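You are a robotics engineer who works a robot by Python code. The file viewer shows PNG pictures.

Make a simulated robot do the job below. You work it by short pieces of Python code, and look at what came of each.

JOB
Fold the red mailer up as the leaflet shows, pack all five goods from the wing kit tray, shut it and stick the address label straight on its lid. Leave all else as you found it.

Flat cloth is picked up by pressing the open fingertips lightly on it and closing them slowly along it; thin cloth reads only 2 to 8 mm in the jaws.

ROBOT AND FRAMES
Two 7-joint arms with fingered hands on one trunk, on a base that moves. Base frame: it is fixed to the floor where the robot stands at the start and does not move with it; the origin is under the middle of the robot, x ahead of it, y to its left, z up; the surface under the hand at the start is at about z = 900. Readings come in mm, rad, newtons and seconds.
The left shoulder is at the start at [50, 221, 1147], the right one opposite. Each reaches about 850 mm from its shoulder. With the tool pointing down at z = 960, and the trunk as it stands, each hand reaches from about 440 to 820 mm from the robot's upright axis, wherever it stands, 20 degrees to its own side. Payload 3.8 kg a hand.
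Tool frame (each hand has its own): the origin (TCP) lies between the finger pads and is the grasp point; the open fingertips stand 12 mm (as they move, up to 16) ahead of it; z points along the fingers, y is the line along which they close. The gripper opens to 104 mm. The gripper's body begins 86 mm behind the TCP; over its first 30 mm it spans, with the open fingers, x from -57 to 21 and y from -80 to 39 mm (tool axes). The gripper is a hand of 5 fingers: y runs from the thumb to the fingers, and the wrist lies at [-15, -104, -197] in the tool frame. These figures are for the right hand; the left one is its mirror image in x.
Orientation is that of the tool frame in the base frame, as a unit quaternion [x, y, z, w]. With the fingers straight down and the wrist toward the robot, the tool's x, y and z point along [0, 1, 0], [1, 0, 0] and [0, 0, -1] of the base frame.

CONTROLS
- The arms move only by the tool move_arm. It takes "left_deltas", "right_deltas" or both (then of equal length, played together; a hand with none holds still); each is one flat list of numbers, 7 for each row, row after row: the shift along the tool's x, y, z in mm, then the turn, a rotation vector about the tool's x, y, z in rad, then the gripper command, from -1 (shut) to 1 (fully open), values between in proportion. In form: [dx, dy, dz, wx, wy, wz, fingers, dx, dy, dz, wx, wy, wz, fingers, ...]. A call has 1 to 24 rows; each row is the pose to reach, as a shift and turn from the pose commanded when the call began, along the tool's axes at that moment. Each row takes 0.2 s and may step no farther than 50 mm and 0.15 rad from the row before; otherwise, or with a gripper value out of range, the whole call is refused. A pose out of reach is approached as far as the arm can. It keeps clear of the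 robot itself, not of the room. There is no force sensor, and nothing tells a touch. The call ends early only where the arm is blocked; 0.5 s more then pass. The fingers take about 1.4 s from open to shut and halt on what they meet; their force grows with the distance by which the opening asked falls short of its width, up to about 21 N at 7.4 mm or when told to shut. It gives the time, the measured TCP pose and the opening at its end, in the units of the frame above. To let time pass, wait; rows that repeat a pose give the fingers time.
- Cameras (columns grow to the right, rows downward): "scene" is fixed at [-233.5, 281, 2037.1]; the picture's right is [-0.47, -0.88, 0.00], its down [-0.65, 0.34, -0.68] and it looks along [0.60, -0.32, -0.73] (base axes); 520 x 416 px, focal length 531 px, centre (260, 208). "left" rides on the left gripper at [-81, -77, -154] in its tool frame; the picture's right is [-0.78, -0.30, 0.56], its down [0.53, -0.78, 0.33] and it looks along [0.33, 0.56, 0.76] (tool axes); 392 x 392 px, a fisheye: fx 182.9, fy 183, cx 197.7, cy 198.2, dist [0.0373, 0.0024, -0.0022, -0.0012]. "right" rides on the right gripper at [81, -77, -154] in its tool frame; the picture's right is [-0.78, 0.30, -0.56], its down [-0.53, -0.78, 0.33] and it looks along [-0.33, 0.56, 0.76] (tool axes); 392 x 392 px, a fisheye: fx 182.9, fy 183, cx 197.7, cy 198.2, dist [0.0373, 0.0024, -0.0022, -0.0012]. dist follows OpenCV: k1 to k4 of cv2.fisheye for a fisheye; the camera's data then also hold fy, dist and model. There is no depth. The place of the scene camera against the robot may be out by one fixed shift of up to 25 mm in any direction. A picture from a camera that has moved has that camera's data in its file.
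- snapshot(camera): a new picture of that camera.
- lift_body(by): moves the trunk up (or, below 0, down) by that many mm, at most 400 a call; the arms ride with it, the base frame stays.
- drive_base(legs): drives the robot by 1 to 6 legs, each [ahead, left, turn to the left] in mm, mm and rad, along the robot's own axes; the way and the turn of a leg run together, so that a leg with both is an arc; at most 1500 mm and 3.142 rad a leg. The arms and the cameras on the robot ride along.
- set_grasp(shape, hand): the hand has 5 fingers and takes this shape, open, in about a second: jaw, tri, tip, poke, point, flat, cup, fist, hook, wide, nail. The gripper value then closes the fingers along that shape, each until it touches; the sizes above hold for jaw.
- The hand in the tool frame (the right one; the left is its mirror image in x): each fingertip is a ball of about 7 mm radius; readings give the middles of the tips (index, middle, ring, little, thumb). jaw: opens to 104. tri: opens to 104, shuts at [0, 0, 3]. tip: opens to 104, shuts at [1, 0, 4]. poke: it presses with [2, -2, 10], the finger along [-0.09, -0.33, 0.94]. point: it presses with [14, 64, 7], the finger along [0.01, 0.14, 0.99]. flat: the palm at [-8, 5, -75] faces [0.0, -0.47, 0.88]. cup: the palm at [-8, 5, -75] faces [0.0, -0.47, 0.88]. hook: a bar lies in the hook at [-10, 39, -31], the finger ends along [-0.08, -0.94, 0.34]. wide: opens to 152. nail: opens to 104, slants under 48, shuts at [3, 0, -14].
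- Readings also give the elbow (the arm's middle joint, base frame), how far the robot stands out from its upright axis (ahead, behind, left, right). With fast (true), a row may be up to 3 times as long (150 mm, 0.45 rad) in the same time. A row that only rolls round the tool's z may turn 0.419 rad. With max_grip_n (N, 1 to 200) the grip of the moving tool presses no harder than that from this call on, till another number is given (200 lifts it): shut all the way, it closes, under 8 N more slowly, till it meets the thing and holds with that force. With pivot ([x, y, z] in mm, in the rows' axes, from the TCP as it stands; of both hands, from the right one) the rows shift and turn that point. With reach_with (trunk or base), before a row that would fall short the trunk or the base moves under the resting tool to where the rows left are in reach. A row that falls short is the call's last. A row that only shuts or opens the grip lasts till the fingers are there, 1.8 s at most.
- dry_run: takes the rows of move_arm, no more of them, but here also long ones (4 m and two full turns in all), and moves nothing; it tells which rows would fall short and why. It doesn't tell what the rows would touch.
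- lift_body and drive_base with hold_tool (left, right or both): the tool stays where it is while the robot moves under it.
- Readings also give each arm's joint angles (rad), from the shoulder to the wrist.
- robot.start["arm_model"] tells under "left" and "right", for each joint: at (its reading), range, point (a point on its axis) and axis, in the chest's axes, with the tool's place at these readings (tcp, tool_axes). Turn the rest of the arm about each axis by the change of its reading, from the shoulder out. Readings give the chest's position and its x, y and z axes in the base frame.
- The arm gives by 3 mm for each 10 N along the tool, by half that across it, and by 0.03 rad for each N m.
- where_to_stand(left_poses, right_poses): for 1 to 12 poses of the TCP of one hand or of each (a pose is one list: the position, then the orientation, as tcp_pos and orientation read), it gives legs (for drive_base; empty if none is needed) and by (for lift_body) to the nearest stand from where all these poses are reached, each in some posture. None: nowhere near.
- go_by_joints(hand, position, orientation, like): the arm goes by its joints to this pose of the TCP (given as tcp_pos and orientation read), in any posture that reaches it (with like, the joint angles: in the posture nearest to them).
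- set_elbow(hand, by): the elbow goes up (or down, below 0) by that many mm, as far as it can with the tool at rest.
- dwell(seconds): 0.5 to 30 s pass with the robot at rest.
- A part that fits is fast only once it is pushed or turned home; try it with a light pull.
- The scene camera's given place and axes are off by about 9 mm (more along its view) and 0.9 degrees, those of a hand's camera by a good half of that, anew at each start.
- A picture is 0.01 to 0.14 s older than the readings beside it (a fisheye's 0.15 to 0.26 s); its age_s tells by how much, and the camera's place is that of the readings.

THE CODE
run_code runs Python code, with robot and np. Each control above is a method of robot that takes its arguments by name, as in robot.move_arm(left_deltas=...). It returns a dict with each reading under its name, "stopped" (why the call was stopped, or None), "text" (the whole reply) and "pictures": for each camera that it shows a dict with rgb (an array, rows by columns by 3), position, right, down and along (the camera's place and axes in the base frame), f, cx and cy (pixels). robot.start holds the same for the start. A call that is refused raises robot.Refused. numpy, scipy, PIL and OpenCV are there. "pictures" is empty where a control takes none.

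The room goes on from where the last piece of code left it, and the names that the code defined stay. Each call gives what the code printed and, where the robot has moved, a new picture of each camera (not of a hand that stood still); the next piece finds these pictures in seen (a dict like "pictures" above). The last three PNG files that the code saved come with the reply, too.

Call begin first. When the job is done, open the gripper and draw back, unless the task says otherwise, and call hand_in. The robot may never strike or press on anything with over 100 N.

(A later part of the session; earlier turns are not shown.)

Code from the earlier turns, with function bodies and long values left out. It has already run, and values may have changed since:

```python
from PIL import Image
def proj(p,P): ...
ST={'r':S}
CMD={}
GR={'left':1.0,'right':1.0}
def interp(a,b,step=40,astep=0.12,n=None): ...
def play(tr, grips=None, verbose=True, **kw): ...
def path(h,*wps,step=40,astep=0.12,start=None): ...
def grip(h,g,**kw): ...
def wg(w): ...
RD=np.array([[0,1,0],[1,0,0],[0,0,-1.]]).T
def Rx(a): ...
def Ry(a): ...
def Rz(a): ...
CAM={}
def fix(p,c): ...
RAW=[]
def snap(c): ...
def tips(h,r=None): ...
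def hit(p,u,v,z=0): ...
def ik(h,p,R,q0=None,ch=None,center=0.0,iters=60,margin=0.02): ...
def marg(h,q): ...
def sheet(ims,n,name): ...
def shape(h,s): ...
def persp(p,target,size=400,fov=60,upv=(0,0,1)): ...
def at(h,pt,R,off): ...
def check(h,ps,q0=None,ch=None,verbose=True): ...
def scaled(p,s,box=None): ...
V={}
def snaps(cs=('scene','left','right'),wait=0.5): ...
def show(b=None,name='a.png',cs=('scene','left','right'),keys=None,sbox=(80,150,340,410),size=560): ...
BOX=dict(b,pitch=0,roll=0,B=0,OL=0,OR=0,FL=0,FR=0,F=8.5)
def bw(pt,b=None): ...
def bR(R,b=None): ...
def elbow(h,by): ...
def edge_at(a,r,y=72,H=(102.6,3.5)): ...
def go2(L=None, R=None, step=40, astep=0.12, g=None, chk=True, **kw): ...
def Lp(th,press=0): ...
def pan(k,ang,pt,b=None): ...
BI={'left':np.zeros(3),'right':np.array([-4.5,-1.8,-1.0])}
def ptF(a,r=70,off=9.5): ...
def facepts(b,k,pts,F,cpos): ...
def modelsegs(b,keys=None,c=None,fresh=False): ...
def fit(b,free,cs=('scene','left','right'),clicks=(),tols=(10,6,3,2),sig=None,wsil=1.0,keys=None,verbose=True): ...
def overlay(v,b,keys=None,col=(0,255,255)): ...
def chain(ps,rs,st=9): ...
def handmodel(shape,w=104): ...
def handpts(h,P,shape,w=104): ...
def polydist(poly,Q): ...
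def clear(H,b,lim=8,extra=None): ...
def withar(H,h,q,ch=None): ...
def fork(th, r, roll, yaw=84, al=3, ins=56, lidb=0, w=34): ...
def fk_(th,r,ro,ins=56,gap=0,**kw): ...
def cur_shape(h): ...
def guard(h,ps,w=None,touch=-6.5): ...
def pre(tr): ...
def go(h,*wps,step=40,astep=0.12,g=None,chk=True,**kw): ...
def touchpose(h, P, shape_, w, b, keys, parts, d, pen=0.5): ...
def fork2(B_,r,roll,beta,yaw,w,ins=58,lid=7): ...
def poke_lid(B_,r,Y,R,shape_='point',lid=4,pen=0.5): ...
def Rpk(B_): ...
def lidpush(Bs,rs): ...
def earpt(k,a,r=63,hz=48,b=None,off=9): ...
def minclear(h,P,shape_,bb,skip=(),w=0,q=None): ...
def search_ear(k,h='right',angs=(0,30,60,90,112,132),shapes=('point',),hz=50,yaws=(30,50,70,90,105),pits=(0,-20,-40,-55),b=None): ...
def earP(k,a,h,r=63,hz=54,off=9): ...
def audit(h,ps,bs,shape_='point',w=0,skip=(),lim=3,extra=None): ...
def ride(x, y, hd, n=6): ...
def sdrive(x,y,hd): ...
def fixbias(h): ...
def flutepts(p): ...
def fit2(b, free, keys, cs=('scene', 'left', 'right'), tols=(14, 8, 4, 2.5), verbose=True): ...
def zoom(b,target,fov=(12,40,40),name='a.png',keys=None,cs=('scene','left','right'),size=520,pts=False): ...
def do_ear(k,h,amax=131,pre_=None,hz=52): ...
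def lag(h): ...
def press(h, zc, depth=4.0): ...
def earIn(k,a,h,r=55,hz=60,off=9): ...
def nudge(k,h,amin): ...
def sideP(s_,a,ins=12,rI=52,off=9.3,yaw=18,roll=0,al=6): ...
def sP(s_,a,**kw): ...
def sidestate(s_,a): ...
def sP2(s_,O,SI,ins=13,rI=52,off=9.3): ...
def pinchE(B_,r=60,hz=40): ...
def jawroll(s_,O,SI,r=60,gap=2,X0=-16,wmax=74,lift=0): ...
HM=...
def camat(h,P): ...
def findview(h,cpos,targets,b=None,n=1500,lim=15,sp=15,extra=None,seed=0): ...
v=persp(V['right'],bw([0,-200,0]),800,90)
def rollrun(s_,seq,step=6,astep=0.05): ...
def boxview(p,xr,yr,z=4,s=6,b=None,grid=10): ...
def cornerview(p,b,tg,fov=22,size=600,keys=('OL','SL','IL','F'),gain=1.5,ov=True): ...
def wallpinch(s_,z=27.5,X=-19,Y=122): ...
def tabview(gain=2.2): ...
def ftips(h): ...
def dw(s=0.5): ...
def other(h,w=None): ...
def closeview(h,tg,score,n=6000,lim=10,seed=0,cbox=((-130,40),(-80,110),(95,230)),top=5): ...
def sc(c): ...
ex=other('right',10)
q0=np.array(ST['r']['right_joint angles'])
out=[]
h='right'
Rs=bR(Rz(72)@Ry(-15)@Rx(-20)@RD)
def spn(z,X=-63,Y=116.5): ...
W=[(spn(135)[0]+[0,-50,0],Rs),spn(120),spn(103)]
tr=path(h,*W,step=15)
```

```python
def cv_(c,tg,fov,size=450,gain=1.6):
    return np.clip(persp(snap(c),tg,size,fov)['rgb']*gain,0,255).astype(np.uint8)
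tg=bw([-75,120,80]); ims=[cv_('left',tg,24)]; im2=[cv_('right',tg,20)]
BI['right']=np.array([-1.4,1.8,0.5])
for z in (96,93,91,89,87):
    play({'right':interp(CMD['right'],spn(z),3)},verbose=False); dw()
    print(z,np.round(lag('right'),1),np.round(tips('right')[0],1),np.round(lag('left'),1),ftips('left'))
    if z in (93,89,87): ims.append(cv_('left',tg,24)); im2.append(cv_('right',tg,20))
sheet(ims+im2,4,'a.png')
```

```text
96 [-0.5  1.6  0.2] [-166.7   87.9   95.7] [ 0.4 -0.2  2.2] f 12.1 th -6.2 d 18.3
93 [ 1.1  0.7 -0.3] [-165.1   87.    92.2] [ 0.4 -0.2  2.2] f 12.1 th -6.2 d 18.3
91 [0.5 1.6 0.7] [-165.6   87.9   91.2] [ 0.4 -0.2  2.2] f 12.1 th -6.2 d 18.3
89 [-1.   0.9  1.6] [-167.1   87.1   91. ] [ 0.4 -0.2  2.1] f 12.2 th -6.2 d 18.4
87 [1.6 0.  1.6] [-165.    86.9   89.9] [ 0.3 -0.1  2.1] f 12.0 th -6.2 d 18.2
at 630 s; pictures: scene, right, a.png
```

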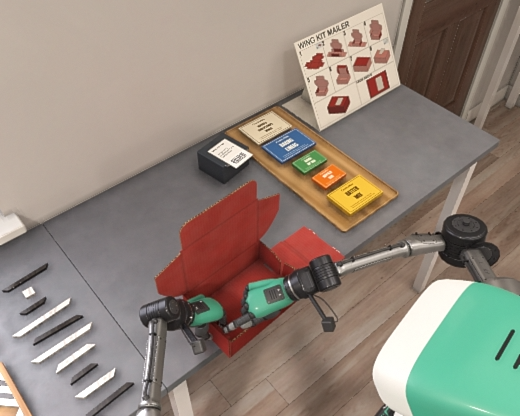

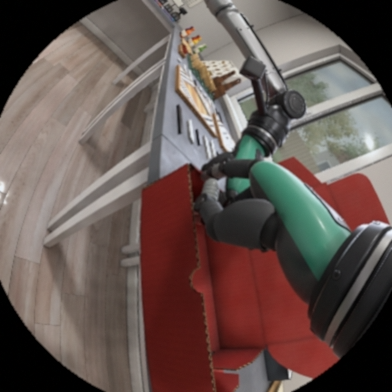

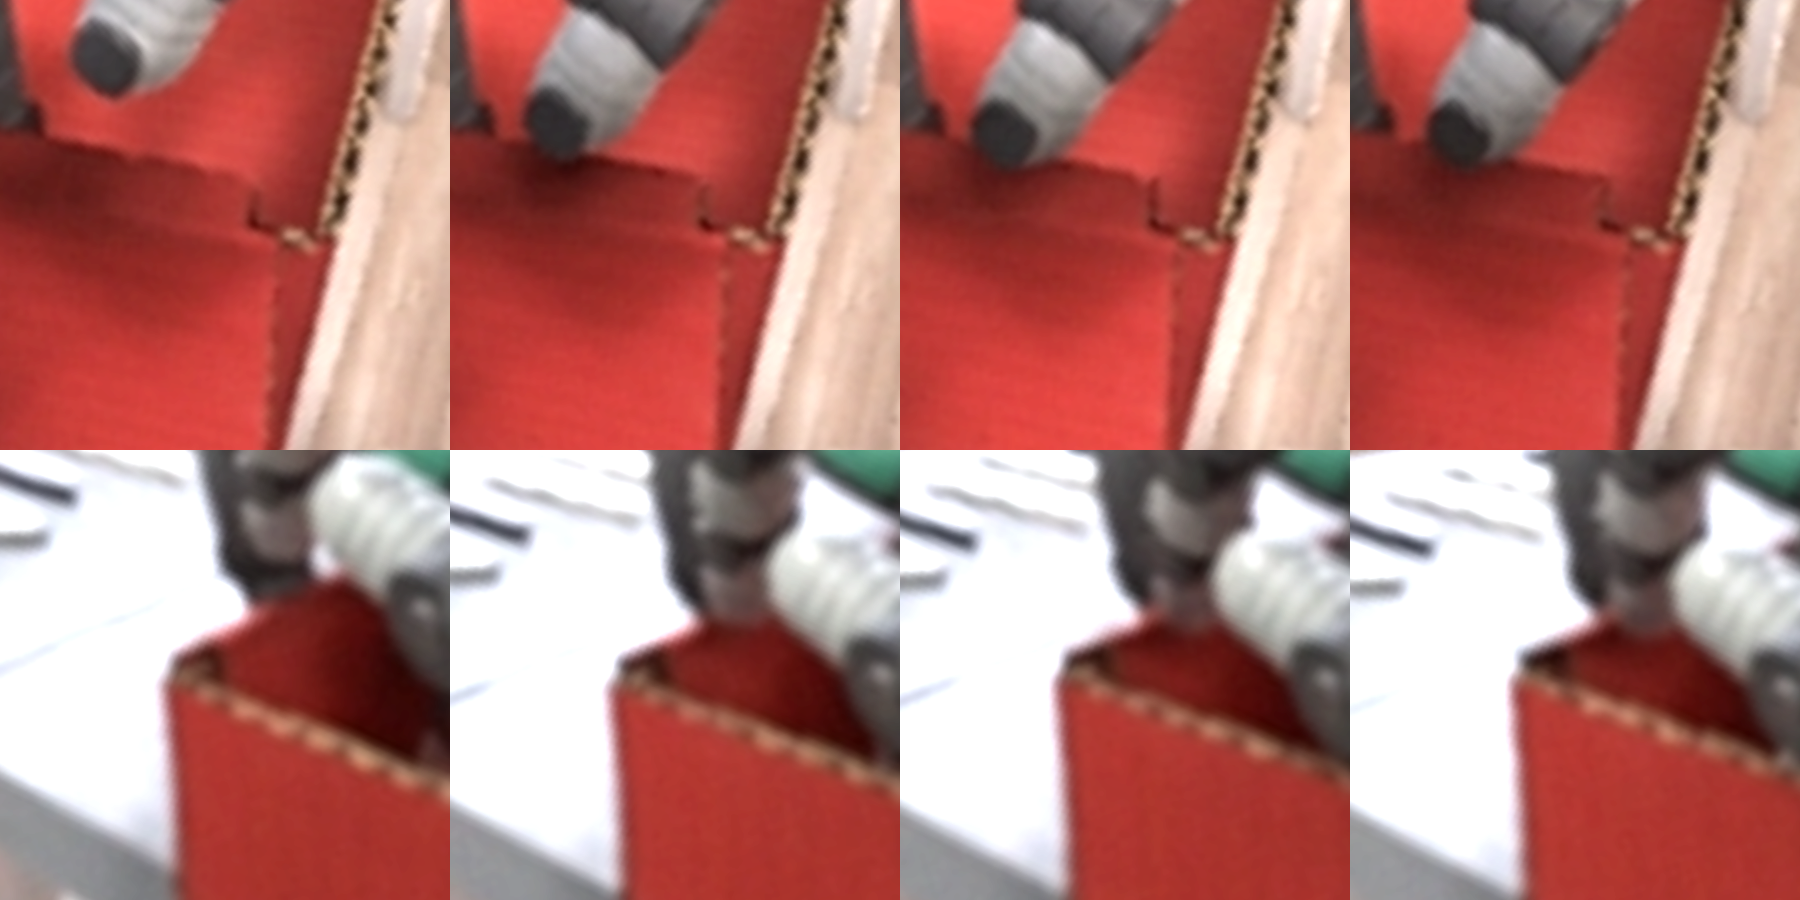

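```python
play({'right':interp(CMD['right'],spn(96),3)+interp(spn(96),spn(96,X=-65,Y=119.5),3)},verbose=False); dw()
ims=[cv_('left',tg,24)]; im2=[cv_('right',tg,20)]
for z in (90,87,84):
    play({'right':interp(CMD['right'],spn(z,X=-65,Y=119.5),3)},verbose=False); dw()
    print(z,np.round(lag('right'),1),np.round(tips('right')[0],1),np.round(lag('left'),1),ftips('left'))
ims.append(cv_('left',tg,24)); im2.append(cv_('right',tg,20))
grip('left',wg(9),verbose=False); dw(0.8)
print(np.round(lag('right'),1),np.round(tips('right')[0],1),np.round(lag('left'),1),ftips('left'))
ims.append(cv_('left',tg,24)); im2.append(cv_('right',tg,20))
grip('left',-1,verbose=False); dw(0.8)
print(np.round(lag('right'),1),np.round(tips('right')[0],1),np.round(lag('left'),1),ftips('left'))
ims.append(cv_('left',tg,24)); im2.append(cv_('right',tg,20))
sheet(ims+im2,4,'a.png')
```

```text
90 [-0.8  0.1  2.1] [-169.4   89.7   92.1] [ 0.5 -0.1  2.1] f 12.0 th -6.2 d 18.2
87 [0.2 0.3 2.3] [-169.5   89.7   90.2] [0.4 0.1 2. ] f 12.0 th -6.2 d 18.2
84 [-1.2  0.2  4.4] [-170.1   89.    88.2] [0.4 0.3 2. ] f 12.0 th -6.2 d 18.2
[0.7 0.8 4.5] [-168.4   89.2   89.3] [ 0.1 -0.4  1.3] f 10.9 th -11.1 d 22.0
[0.7 0.7 4.4] [-167.7   89.8   89.3] [ 0.6 -1.8  0.4] f 9.7 th -8.8 d 18.5
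at 643 s; pictures: scene, right, left, a.png
```

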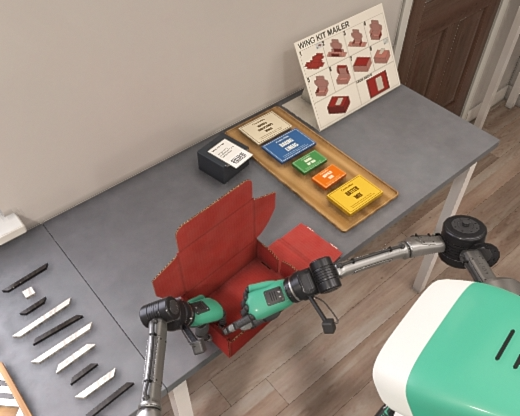

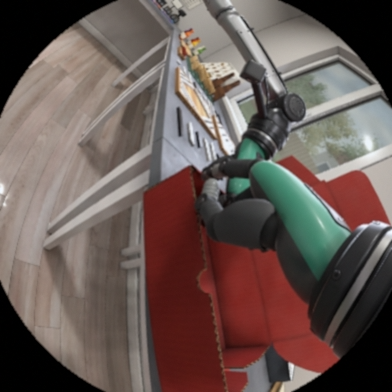

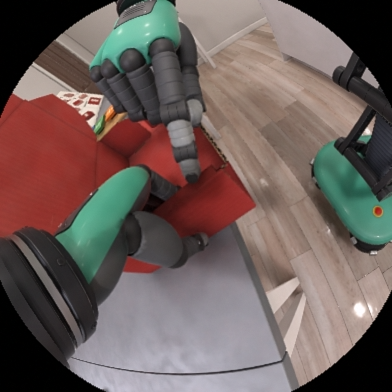

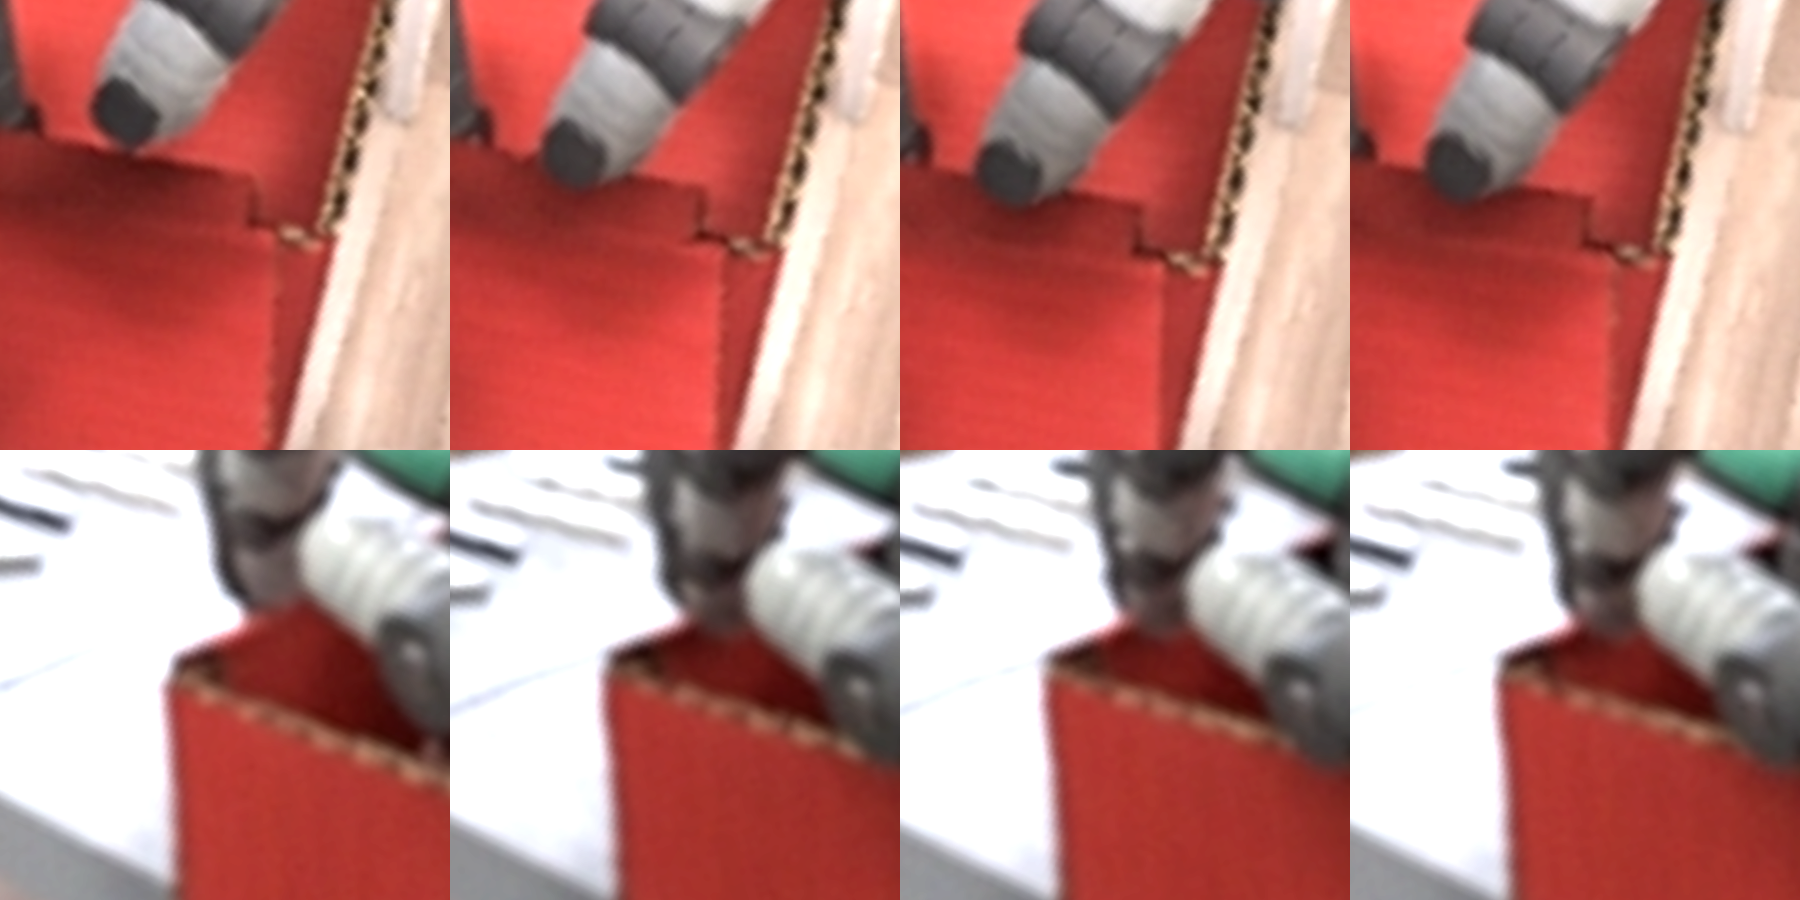

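```python
play({'right':interp(CMD['right'],spn(104,X=-65,Y=119.5),3)},verbose=False); dw()
go('right',CMD['right'][0]+[0,-45,40],step=15)
Rv=bR(Ry(-14)@Rz(90)@RD); Pv=(bw([10,-60,135]),Rv)
tr=path('right',Pv,step=15); audit('right',tr,[BOX]*len(tr),lim=8,extra=ex); go('right',Pv,step=25)
dw(); ims=[tabview()]
for w in (10,18,32):
    grip('left',wg(w),verbose=False); dw(0.7); print(w,ftips('left'),np.round(lag('left'),1),ST['r']['left_width']); ims.append(tabview())
sheet(ims,4,'a.png')
snaps(wait=0)
b=fit(BOX,['x','y','yaw','F','B','lid'])
show(b,'b.png',sbox=(80,140,360,416))
```

```text
right p [-174.3, -18.2, 133.0] err [-1.8, 0.7, 1.2] rerr [0.002, 0.002, 0.0] w 0.0 q [1.48, 0.91, -1.37, 2.11, 1.23, -0.74, -0.08] el [-417.0, -438.0, 257.0]
  audit right {}
right p [-88.8, -82.7, 134.6] err [-2.0, 1.9, -0.4] rerr [0.006, -0.001, 0.002] w 0.0 q [1.59, 0.69, -1.34, 1.47, 1.86, -1.16, -0.99] el [-371.0, -390.0, 272.0]
10 f 10.6 th -11.4 d 22.0 [0.9 0.4 0.3] 9.2
18 f 14.3 th -15.8 d 30.1 [1.  0.5 0.2] 16.3
32 f 23.0 th -24.4 d 47.4 [1.1 0.5 0.2] 31.6
{'x': -93.1, 'y': -18.0, 'yaw': 5.8, 'F': 86.7, 'B': 88.5, 'lid': 2.0} {'scene': (306, 1429), 'left': (294, 329), 'right': (586, 669)}
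at 656 s; pictures: scene, right, left, b.png
```

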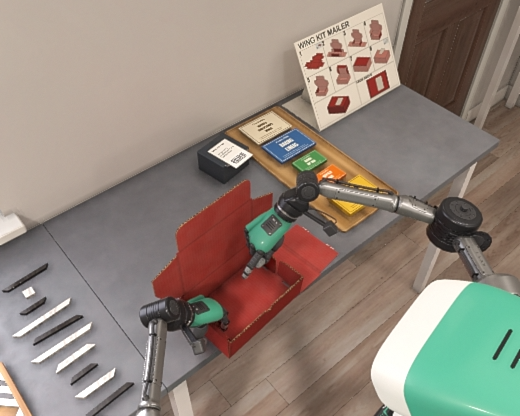

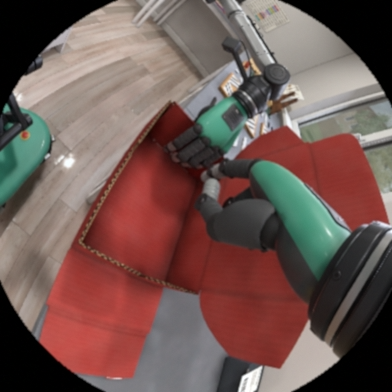

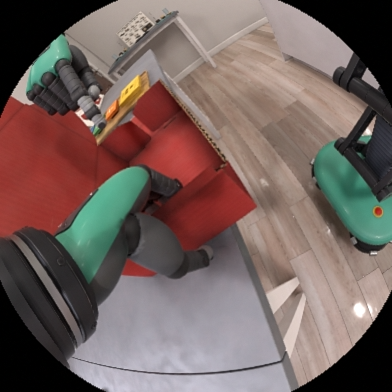

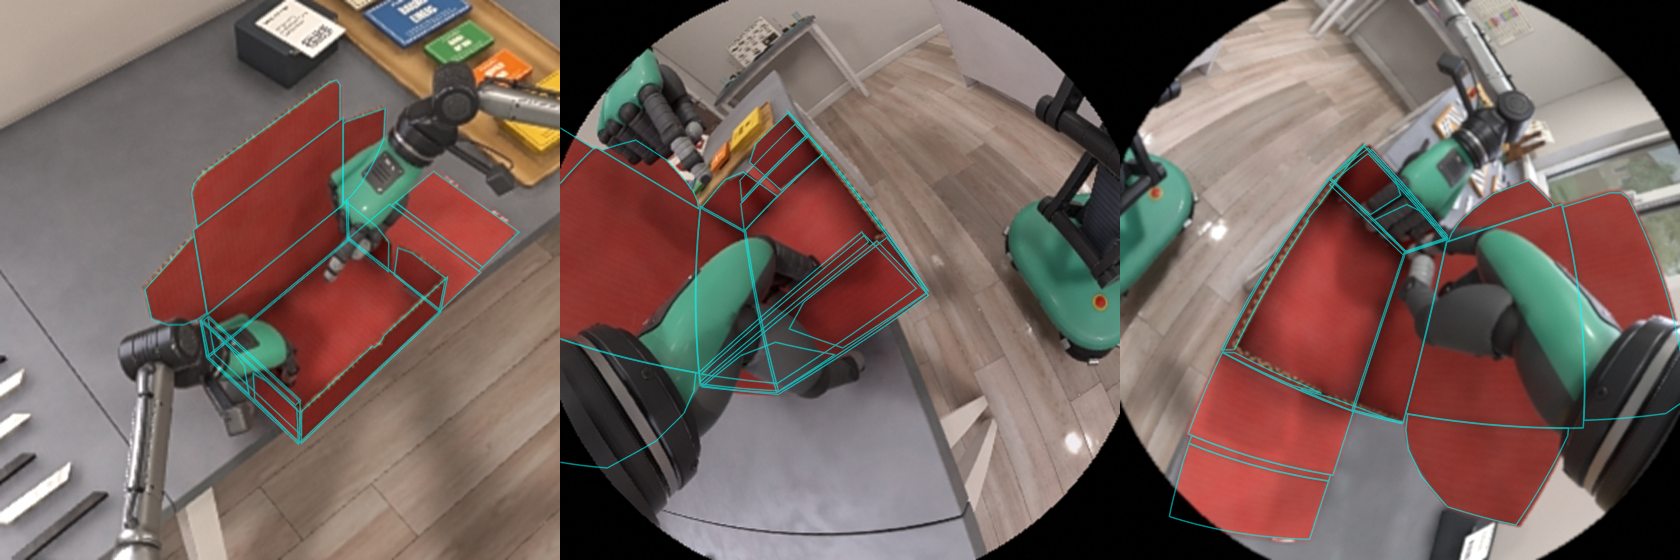

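```python
BOX.update({k:b[k] for k in ('x','y','yaw','F','B','lid')})
sheet(ims,2,'a.png')
zoom(BOX,bw([0,110,30]),fov=(12,75,34),name='b.png',size=600,keys=('OL','SL','IL','F'))
```

```text
at 656 s; pictures: a.png, b.png
```

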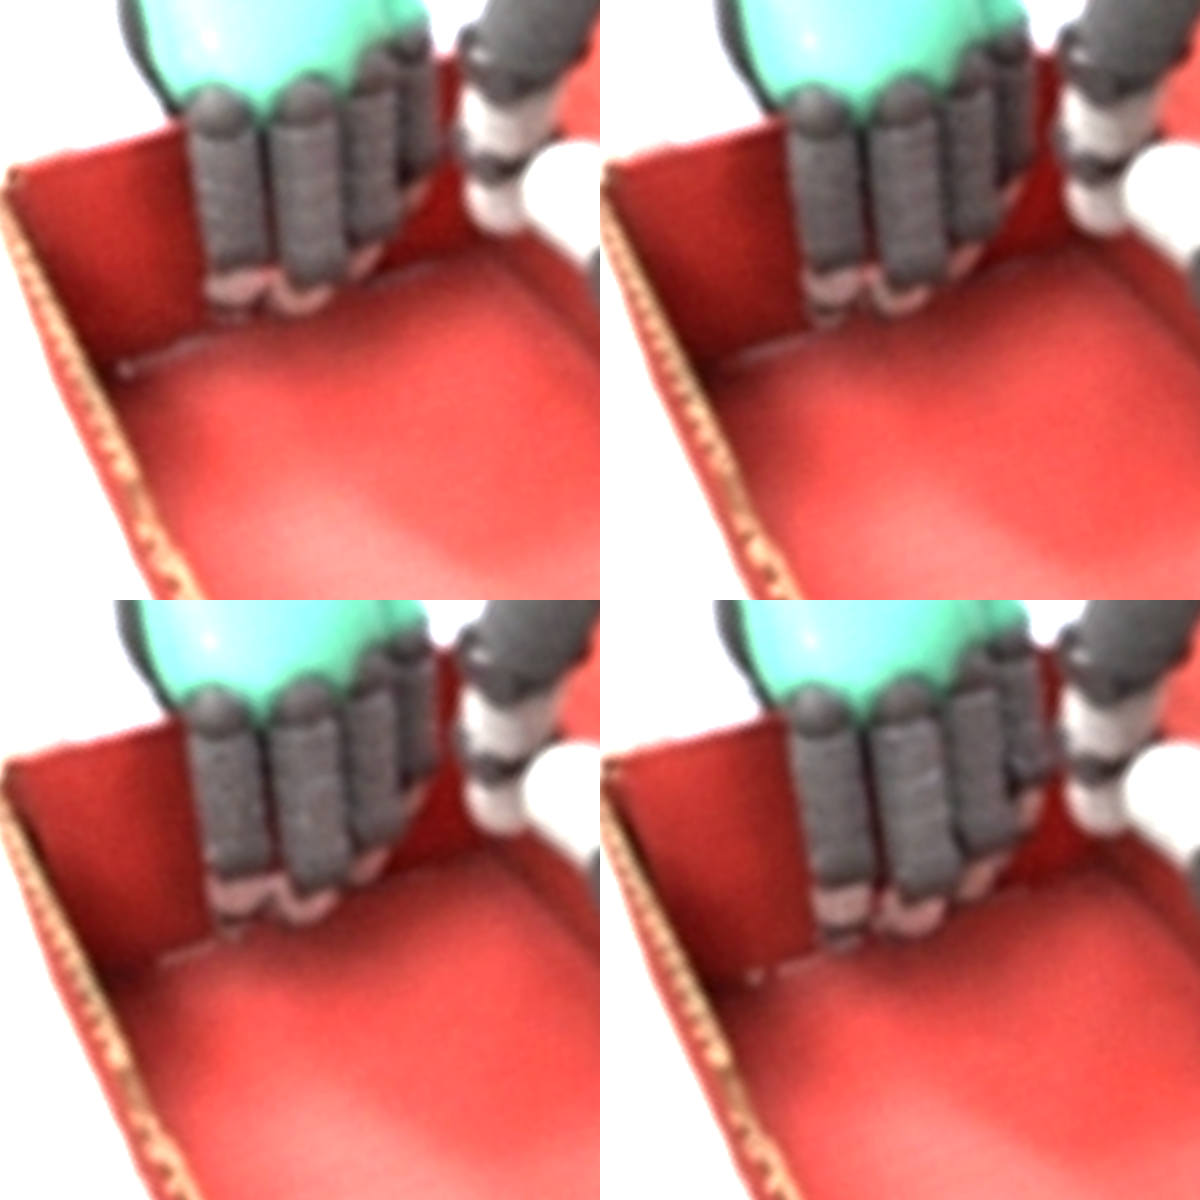

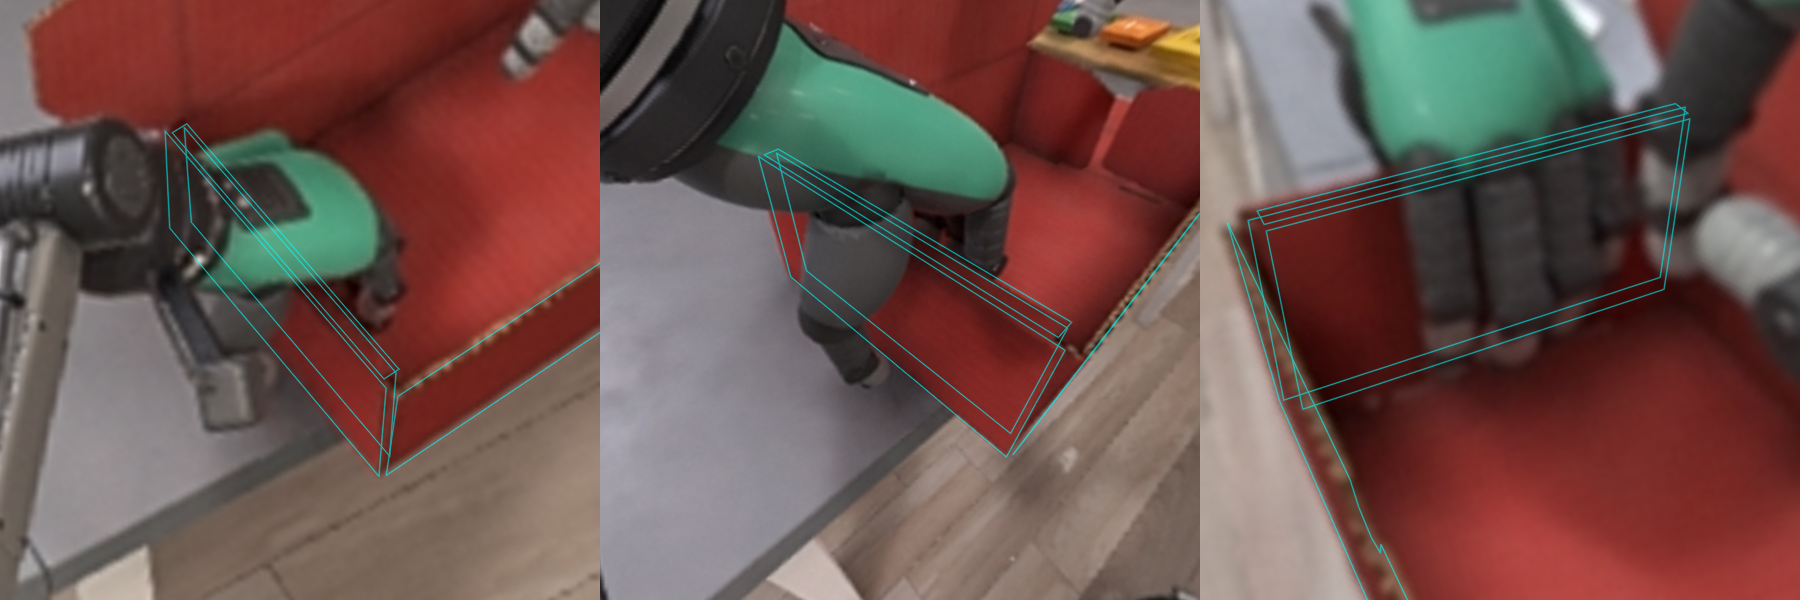

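```python
h='left'
go('right',CMD['right'][0]+[-20,-60,20],step=25)
grip(h,wg(60)); dw()
i0=tabview(1.6)
p,R=CMD[h]
go(h,p+[0,-12,15],step=5,g=wg(80)); dw(); i1=tabview(1.6)
go(h,p+[0,-22,45],step=6,g=wg(100)); dw(); i2=tabview(1.6)
go(h,p+[0,-22,95],step=10); dw(); i3=tabview(1.6)
sheet([i0,i1,i2,i3],2,'a.png')
snaps(wait=0.5)
b=fit(dict(BOX,SL=70,IL=70),['x','y','yaw','F','B','lid','OL'])
b=fit2(b,['SL','IL'],['IL'])
show(b,'b.png',sbox=(80,140,360,416))
```

```text
right p [-107.6, -144.3, 155.4] err [-0.8, 0.3, 0.4] rerr [0.0, -0.0, -0.002] w 0.0 q [1.59, 0.86, -1.29, 1.56, 1.92, -1.23, -1.04] el [-402.0, -431.0, 280.0]
left p [-122.7, 100.6, 23.1] err [1.0, 0.6, 0.1] rerr [-0.006, 0.001, 0.002] w 59.0 q [1.37, 0.73, -1.34, 1.43, 1.87, -1.17, -0.98] el [-384.0, 387.0, 223.0]
left p [-122.5, 85.4, 37.2] err [1.1, -2.6, -0.8] rerr [-0.006, 0.001, 0.002] w 77.8 q [1.39, 0.71, -1.33, 1.44, 1.86, -1.18, -0.93] el [-379.0, 381.0, 233.0]
left p [-122.2, 77.6, 67.9] err [1.4, -0.3, -0.1] rerr [-0.004, 0.002, 0.002] w 95.4 q [1.44, 0.69, -1.31, 1.45, 1.87, -1.23, -0.88] el [-375.0, 381.0, 241.0]
left p [-122.6, 79.6, 117.8] err [1.0, 1.6, -0.2] rerr [-0.006, 0.001, 0.002] w 95.4 q [1.52, 0.7, -1.28, 1.45, 1.91, -1.3, -0.84] el [-372.0, 379.0, 263.0]
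{'x': -94.5, 'y': -14.9, 'yaw': 5.4, 'F': 86.8, 'B': 85.4, 'lid': 2.7, 'OL': 87.3} {'scene': (334, 1545), 'left': (436, 588), 'right': (513, 565)}
{'SL': 84.7, 'IL': 54.5} {'scene': 26, 'left': 4, 'right': 41}
at 665 s; pictures: scene, right, left, a.png, b.png
```

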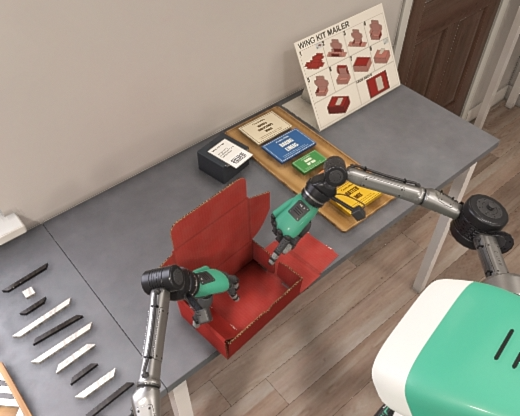

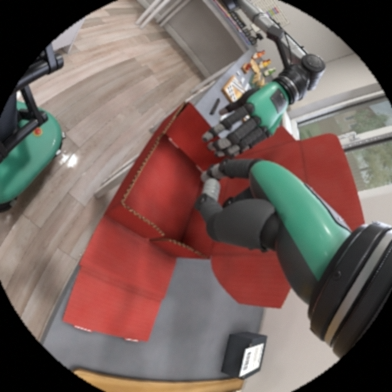

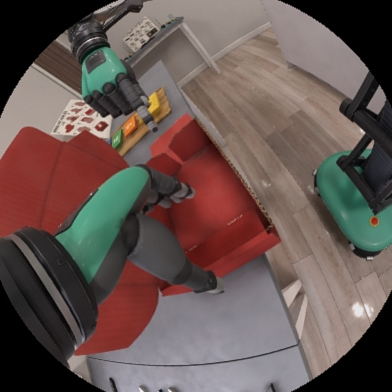

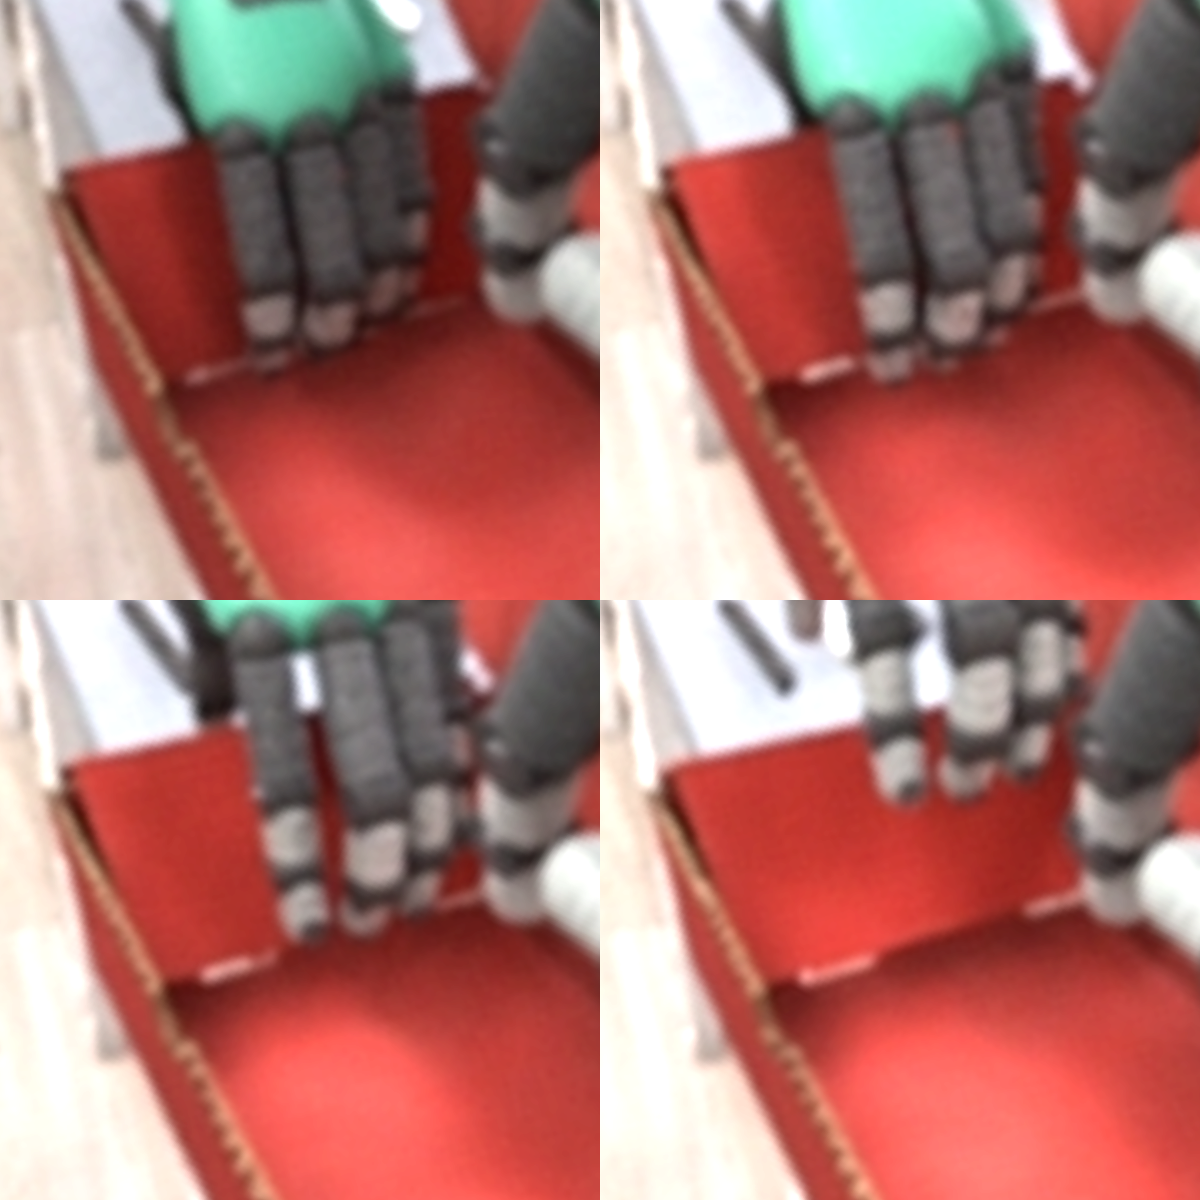

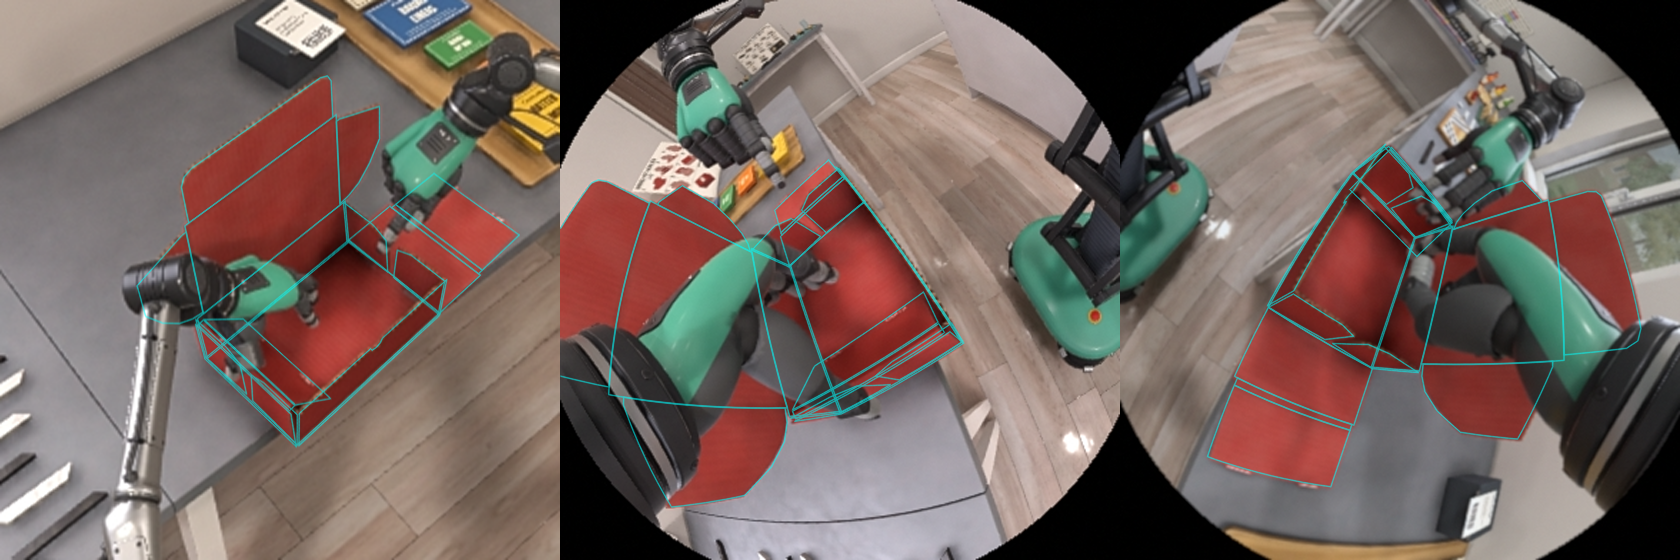

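```python
BOX.update({k:b[k] for k in ('x','y','yaw','F','B','lid','OL')}); BOX.update(SL=70,IL=69)
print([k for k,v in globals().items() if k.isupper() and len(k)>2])
print(len(RAW))
L=np.array([430,-760,120.])
c=[(np.linalg.norm(p['position']-L),i,p['name'],np.round(p['position'])) for i,p in enumerate(RAW) if p['name']!='scene']
c.sort(key=lambda t:t[0]); print(c[:8])
import os; print(sorted(os.listdir('.'))[:80])
```

```text
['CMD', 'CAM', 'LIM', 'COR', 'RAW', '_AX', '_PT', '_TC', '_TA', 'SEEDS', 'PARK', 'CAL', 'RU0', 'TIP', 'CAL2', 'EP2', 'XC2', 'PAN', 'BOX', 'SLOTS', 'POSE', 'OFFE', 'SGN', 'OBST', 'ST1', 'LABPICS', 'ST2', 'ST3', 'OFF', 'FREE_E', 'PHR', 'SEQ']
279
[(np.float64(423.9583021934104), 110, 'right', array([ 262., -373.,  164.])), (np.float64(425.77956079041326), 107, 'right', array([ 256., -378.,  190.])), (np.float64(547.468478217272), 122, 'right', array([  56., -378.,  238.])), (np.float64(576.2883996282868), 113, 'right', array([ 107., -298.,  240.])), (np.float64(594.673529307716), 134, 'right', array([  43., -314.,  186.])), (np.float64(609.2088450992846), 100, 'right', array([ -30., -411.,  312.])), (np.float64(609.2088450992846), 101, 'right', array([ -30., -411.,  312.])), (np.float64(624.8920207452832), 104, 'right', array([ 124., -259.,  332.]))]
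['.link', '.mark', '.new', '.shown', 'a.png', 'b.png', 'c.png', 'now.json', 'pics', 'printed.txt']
at 665 s; pictures: none, as the robot has not moved
```

```python
s0=V['scene']; c0=hit(s0,(345,65),130) if True else None
print(c0)
cand=[]
for i,p in enumerate(RAW):
    if p['name']=='scene': continue
    q=fix(dict(p),p['name']); uv=proj(q,np.array(c0)); 
    if np.linalg.norm(uv-[198,198])<170 and (np.array(c0)-q['position'])@q['along']>0: cand.append((np.linalg.norm(q['position']-c0),i))
cand.sort(); print(cand[:6])
v=scaled(s0,8,(290,0,410,135)); Image.fromarray(v['rgb']).save('a.png')
ims=[persp(fix(dict(RAW[i]),RAW[i]['name']),c0,700,45)['rgb'] for d,i in cand[:2]]
if ims: sheet(ims,len(ims),'b.png')
```

```text
Traceback (most recent call last):
  File "code128", line 2, in <module>
    s0=V['scene']; c0=hit(s0,(345,65),130) if True else None
                      ~~~^^^^^^^^^^^^^^^^^
  File "code10", line 33, in hit
    d=ray(p,u,v); t=(z-p['position'][2])/d[2]; return p['position']+t*d
  File "code2", line 25, in ray
    d=(u-p['cx'])/p['f']*p['right']+(v-p['cy'])/p['f']*p['down']+p['along']
       ~^~~~~~~~
TypeError: unsupported operand type(s) for -: 'tuple' and 'float'
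at 665 s; pictures: none, as the robot has not moved
```

```python
s0=V['scene']; c0=hit(s0,345,65,130)
print(c0)
cand=[]
for i,p in enumerate(RAW):
    if p['name']=='scene': continue
    q=fix(dict(p),p['name']); uv=proj(q,np.array(c0)); 
    if np.linalg.norm(uv-[198,198])<170 and (np.array(c0)-q['position'])@q['along']>0: cand.append((round(np.linalg.norm(q['position']-c0)),i))
cand.sort(); print(cand[:6])
# average several scene pictures for less grain
S_=[p['rgb'].astype(float) for p in RAW if p['name']=='scene'][-12:]
av=dict(s0,rgb=np.mean(S_,0).astype(np.uint8))
v=scaled(av,8,(290,0,410,135)); Image.fromarray(v['rgb']).save('a.png')
ims=[persp(fix(dict(RAW[i]),RAW[i]['name']),c0,700,45)['rgb'] for d,i in cand[:2]]
if ims: sheet(ims,len(ims),'b.png')
```

```text
[ 361.37 -848.58  130.  ]
[(848, 11), (855, 2), (862, 5), (866, 18), (866, 19), (866, 20)]
at 665 s; pictures: a.png, b.png
```

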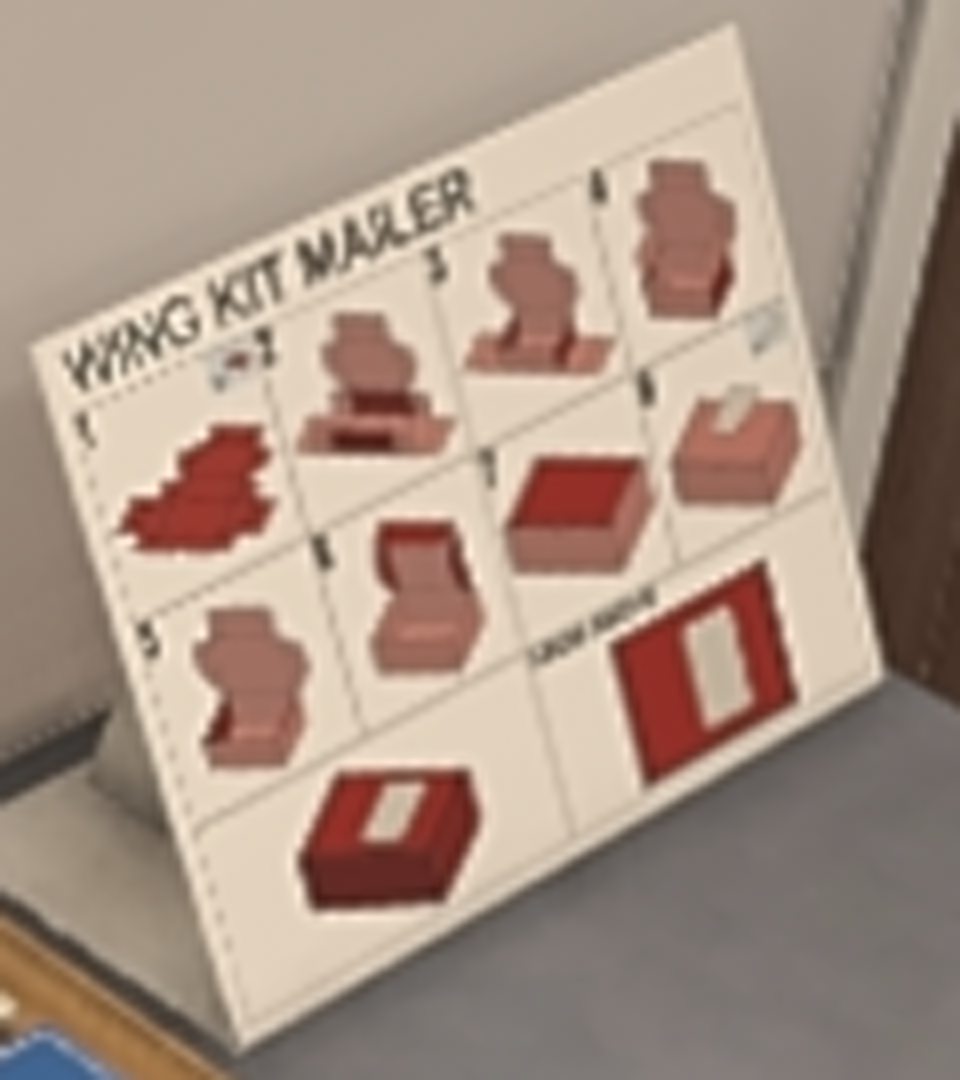

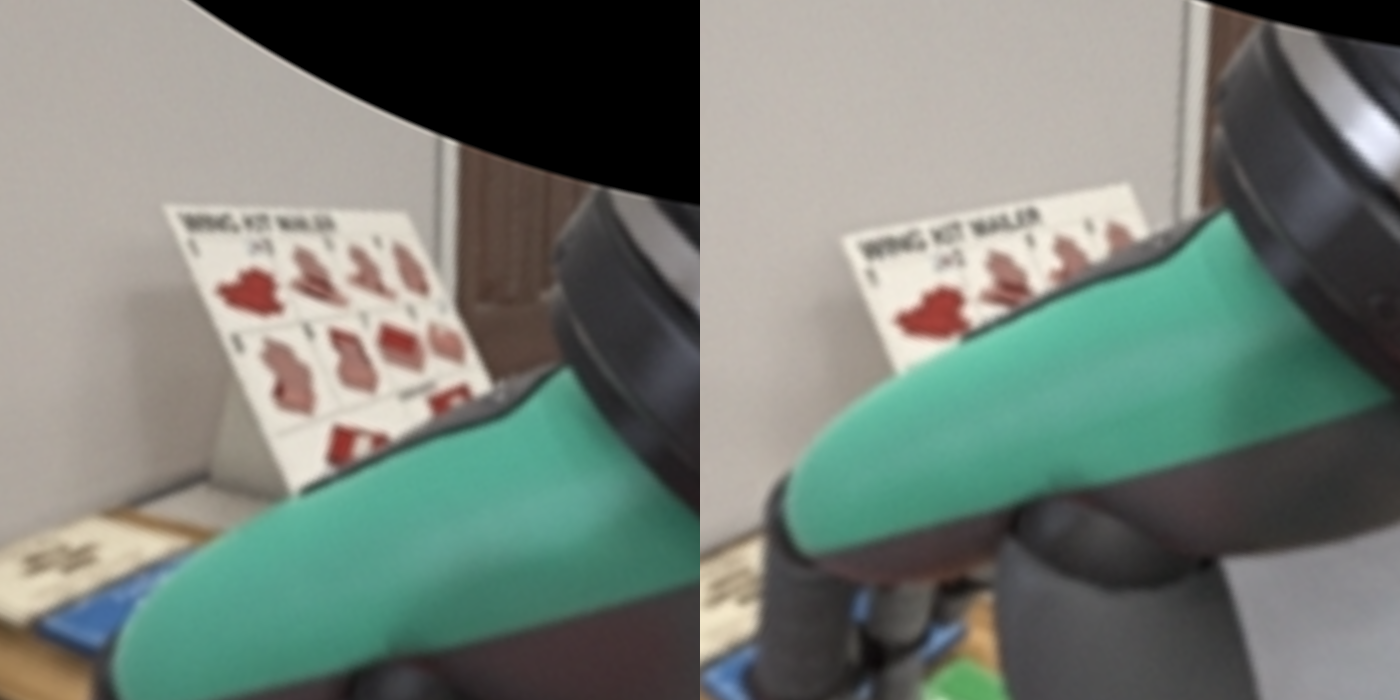

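```python
h='left'
go(h,CMD[h][0]+[-10,60,30],step=20); grip(h,-1); dw()
tg=[bw([-78,120,84]),bw([-78,100,60])]
def sc2(c):
    d=Rz(BOX['yaw']).T@(c-tg[0]); L=np.linalg.norm(d); ang=np.degrees(np.arccos(-d[0]/L))
    return 1/L*np.exp(-(ang/35)**2)
def closeview(h,tg,score,n=6000,lim=10,seed=0,cbox=((-130,40),(-80,110),(95,230)),top=5,yr=(-10,130),pr=(-80,15),rr=(-45,45)):
    rng=np.random.default_rng(seed); out=[]; sy=1 if h=='right' else -1; q0=np.array(ST['r'][h+'_joint angles']); ex=other(h)
    for i in range(n):
        R=Rz(sy*rng.uniform(*yr))@Ry(rng.uniform(*pr))@Rx(rng.uniform(*rr))@RD
        c=bw([rng.uniform(*a) for a in cbox]); P=(c-R@CAM[h][0],R)
        if P[0][2]<20 and P[0][0]>-175: continue
        uv=proj(camat(h,P),np.array(tg,float))
        if np.linalg.norm(uv-[198,198],axis=1).max()>182: continue
        if polydist(HM[h],np.c_[uv,np.zeros(len(uv))]).min()<4: continue
        out.append((-score(c),P))
    out.sort(key=lambda t:t[0]); res=[]
    for s,P in out[:400]:
        H=handpts(h,P,cur_shape(h),(GR[h]+1)*52)
        if clear(H,BOX,lim,ex): continue
        q,e,er=ik(h,*P,q0)
        if e>1 or marg(h,q)<0.12: continue
        if clear(withar(H,h,q),BOX,lim,ex): continue
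        res.append(P); print(round(-s*1000,2),np.round(P[0]),np.round(camat(h,P)['position']),np.round(q,2))
        if len(res)>=top: break
    return res
res=closeview('left',tg,sc2,n=8000,cbox=((-200,-120),(90,170),(90,150)),yr=(-30,100),pr=(-70,20),lim=14)
```

```text
left p [-134.6, 137.3, 147.8] err [-1.0, -0.7, -0.2] rerr [-0.006, 0.001, 0.002] w 95.4 q [1.56, 0.84, -1.25, 1.5, 1.98, -1.38, -0.89] el [-396.0, 412.0, 275.0]
left p [-134.3, 136.7, 147.5] err [-0.6, -1.3, -0.5] rerr [-0.006, 0.001, 0.002] w 15.1 q [1.56, 0.83, -1.25, 1.5, 1.98, -1.38, -0.89] el [-398.0, 413.0, 279.0]
16.76 [-67. 157.  38.] [-234.   92.   95.] [ 0.23  0.6  -0.46  2.   -0.47 -0.64  1.16]
16.61 [-65.   7.  58.] [-229.   92.   98.] [ 1.29  0.76 -1.39  1.76  1.13 -0.45 -0.69]
16.36 [-72. 170.  54.] [-237.   88.   94.] [ 0.57  0.9  -0.87  2.06 -0.45 -0.9   1.28]
16.23 [-99. 210.  46.] [-231.   84.   94.] [ 1.29  0.93 -1.5   2.07  0.14 -1.42  0.89]
16.13 [-90. 199.  60.] [-237.   85.   92.] [ 0.99  0.99 -1.3   2.13 -0.25 -1.28  1.15]
at 673 s; pictures: scene, left
```

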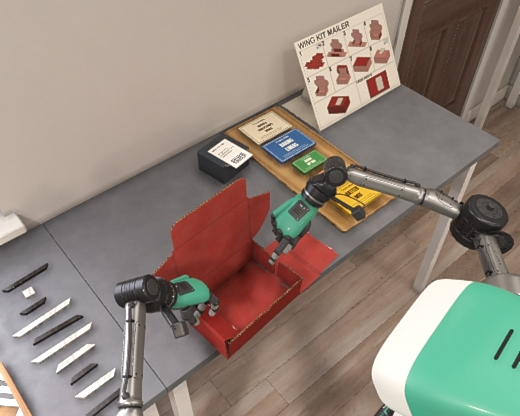

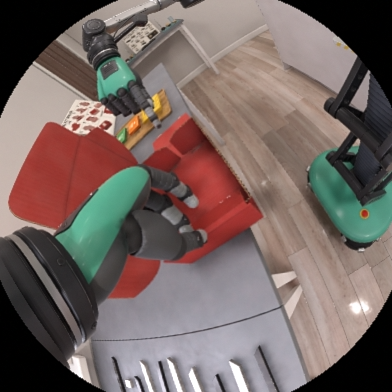

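```python
P=(res[4][0]+[-8,0,14],res[4][1]); ex=other('left')
W=[(CMD[h][0]+[-20,50,10],CMD[h][1]),(P[0]+[-30,0,70],P[1]),P]
tr=path(h,*W,step=15,astep=0.08); audit(h,tr,[BOX]*len(tr),'jaw',0,lim=6,extra=ex); check(h,tr)
go(h,*W,step=25)
snaps(wait=0.8)
v=persp(V['left'],bw([-78,112,72]),900,60); v['rgb']=np.ascontiguousarray(np.clip(v['rgb']*1.4,0,255).astype(np.uint8)); i1=v['rgb'].copy(); overlay(v,BOX,('OL','SL','IL','F','FL'))
sheet([i1,v['rgb']],2,'a.png')
```

```text
audit left {}
  check left True margin,joint,row (0.14, 4, 22) q end [1.16, 1.03, -1.45, 2.18, -0.19, -1.32, 1.2]
left p [-96.7, 199.8, 73.1] err [1.7, 0.6, -1.3] rerr [-0.003, -0.002, -0.002] w 0.1 q [1.15, 1.03, -1.44, 2.17, -0.2, -1.31, 1.21] el [-457.0, 449.0, 207.0]
at 679 s; pictures: scene, left, a.png
```

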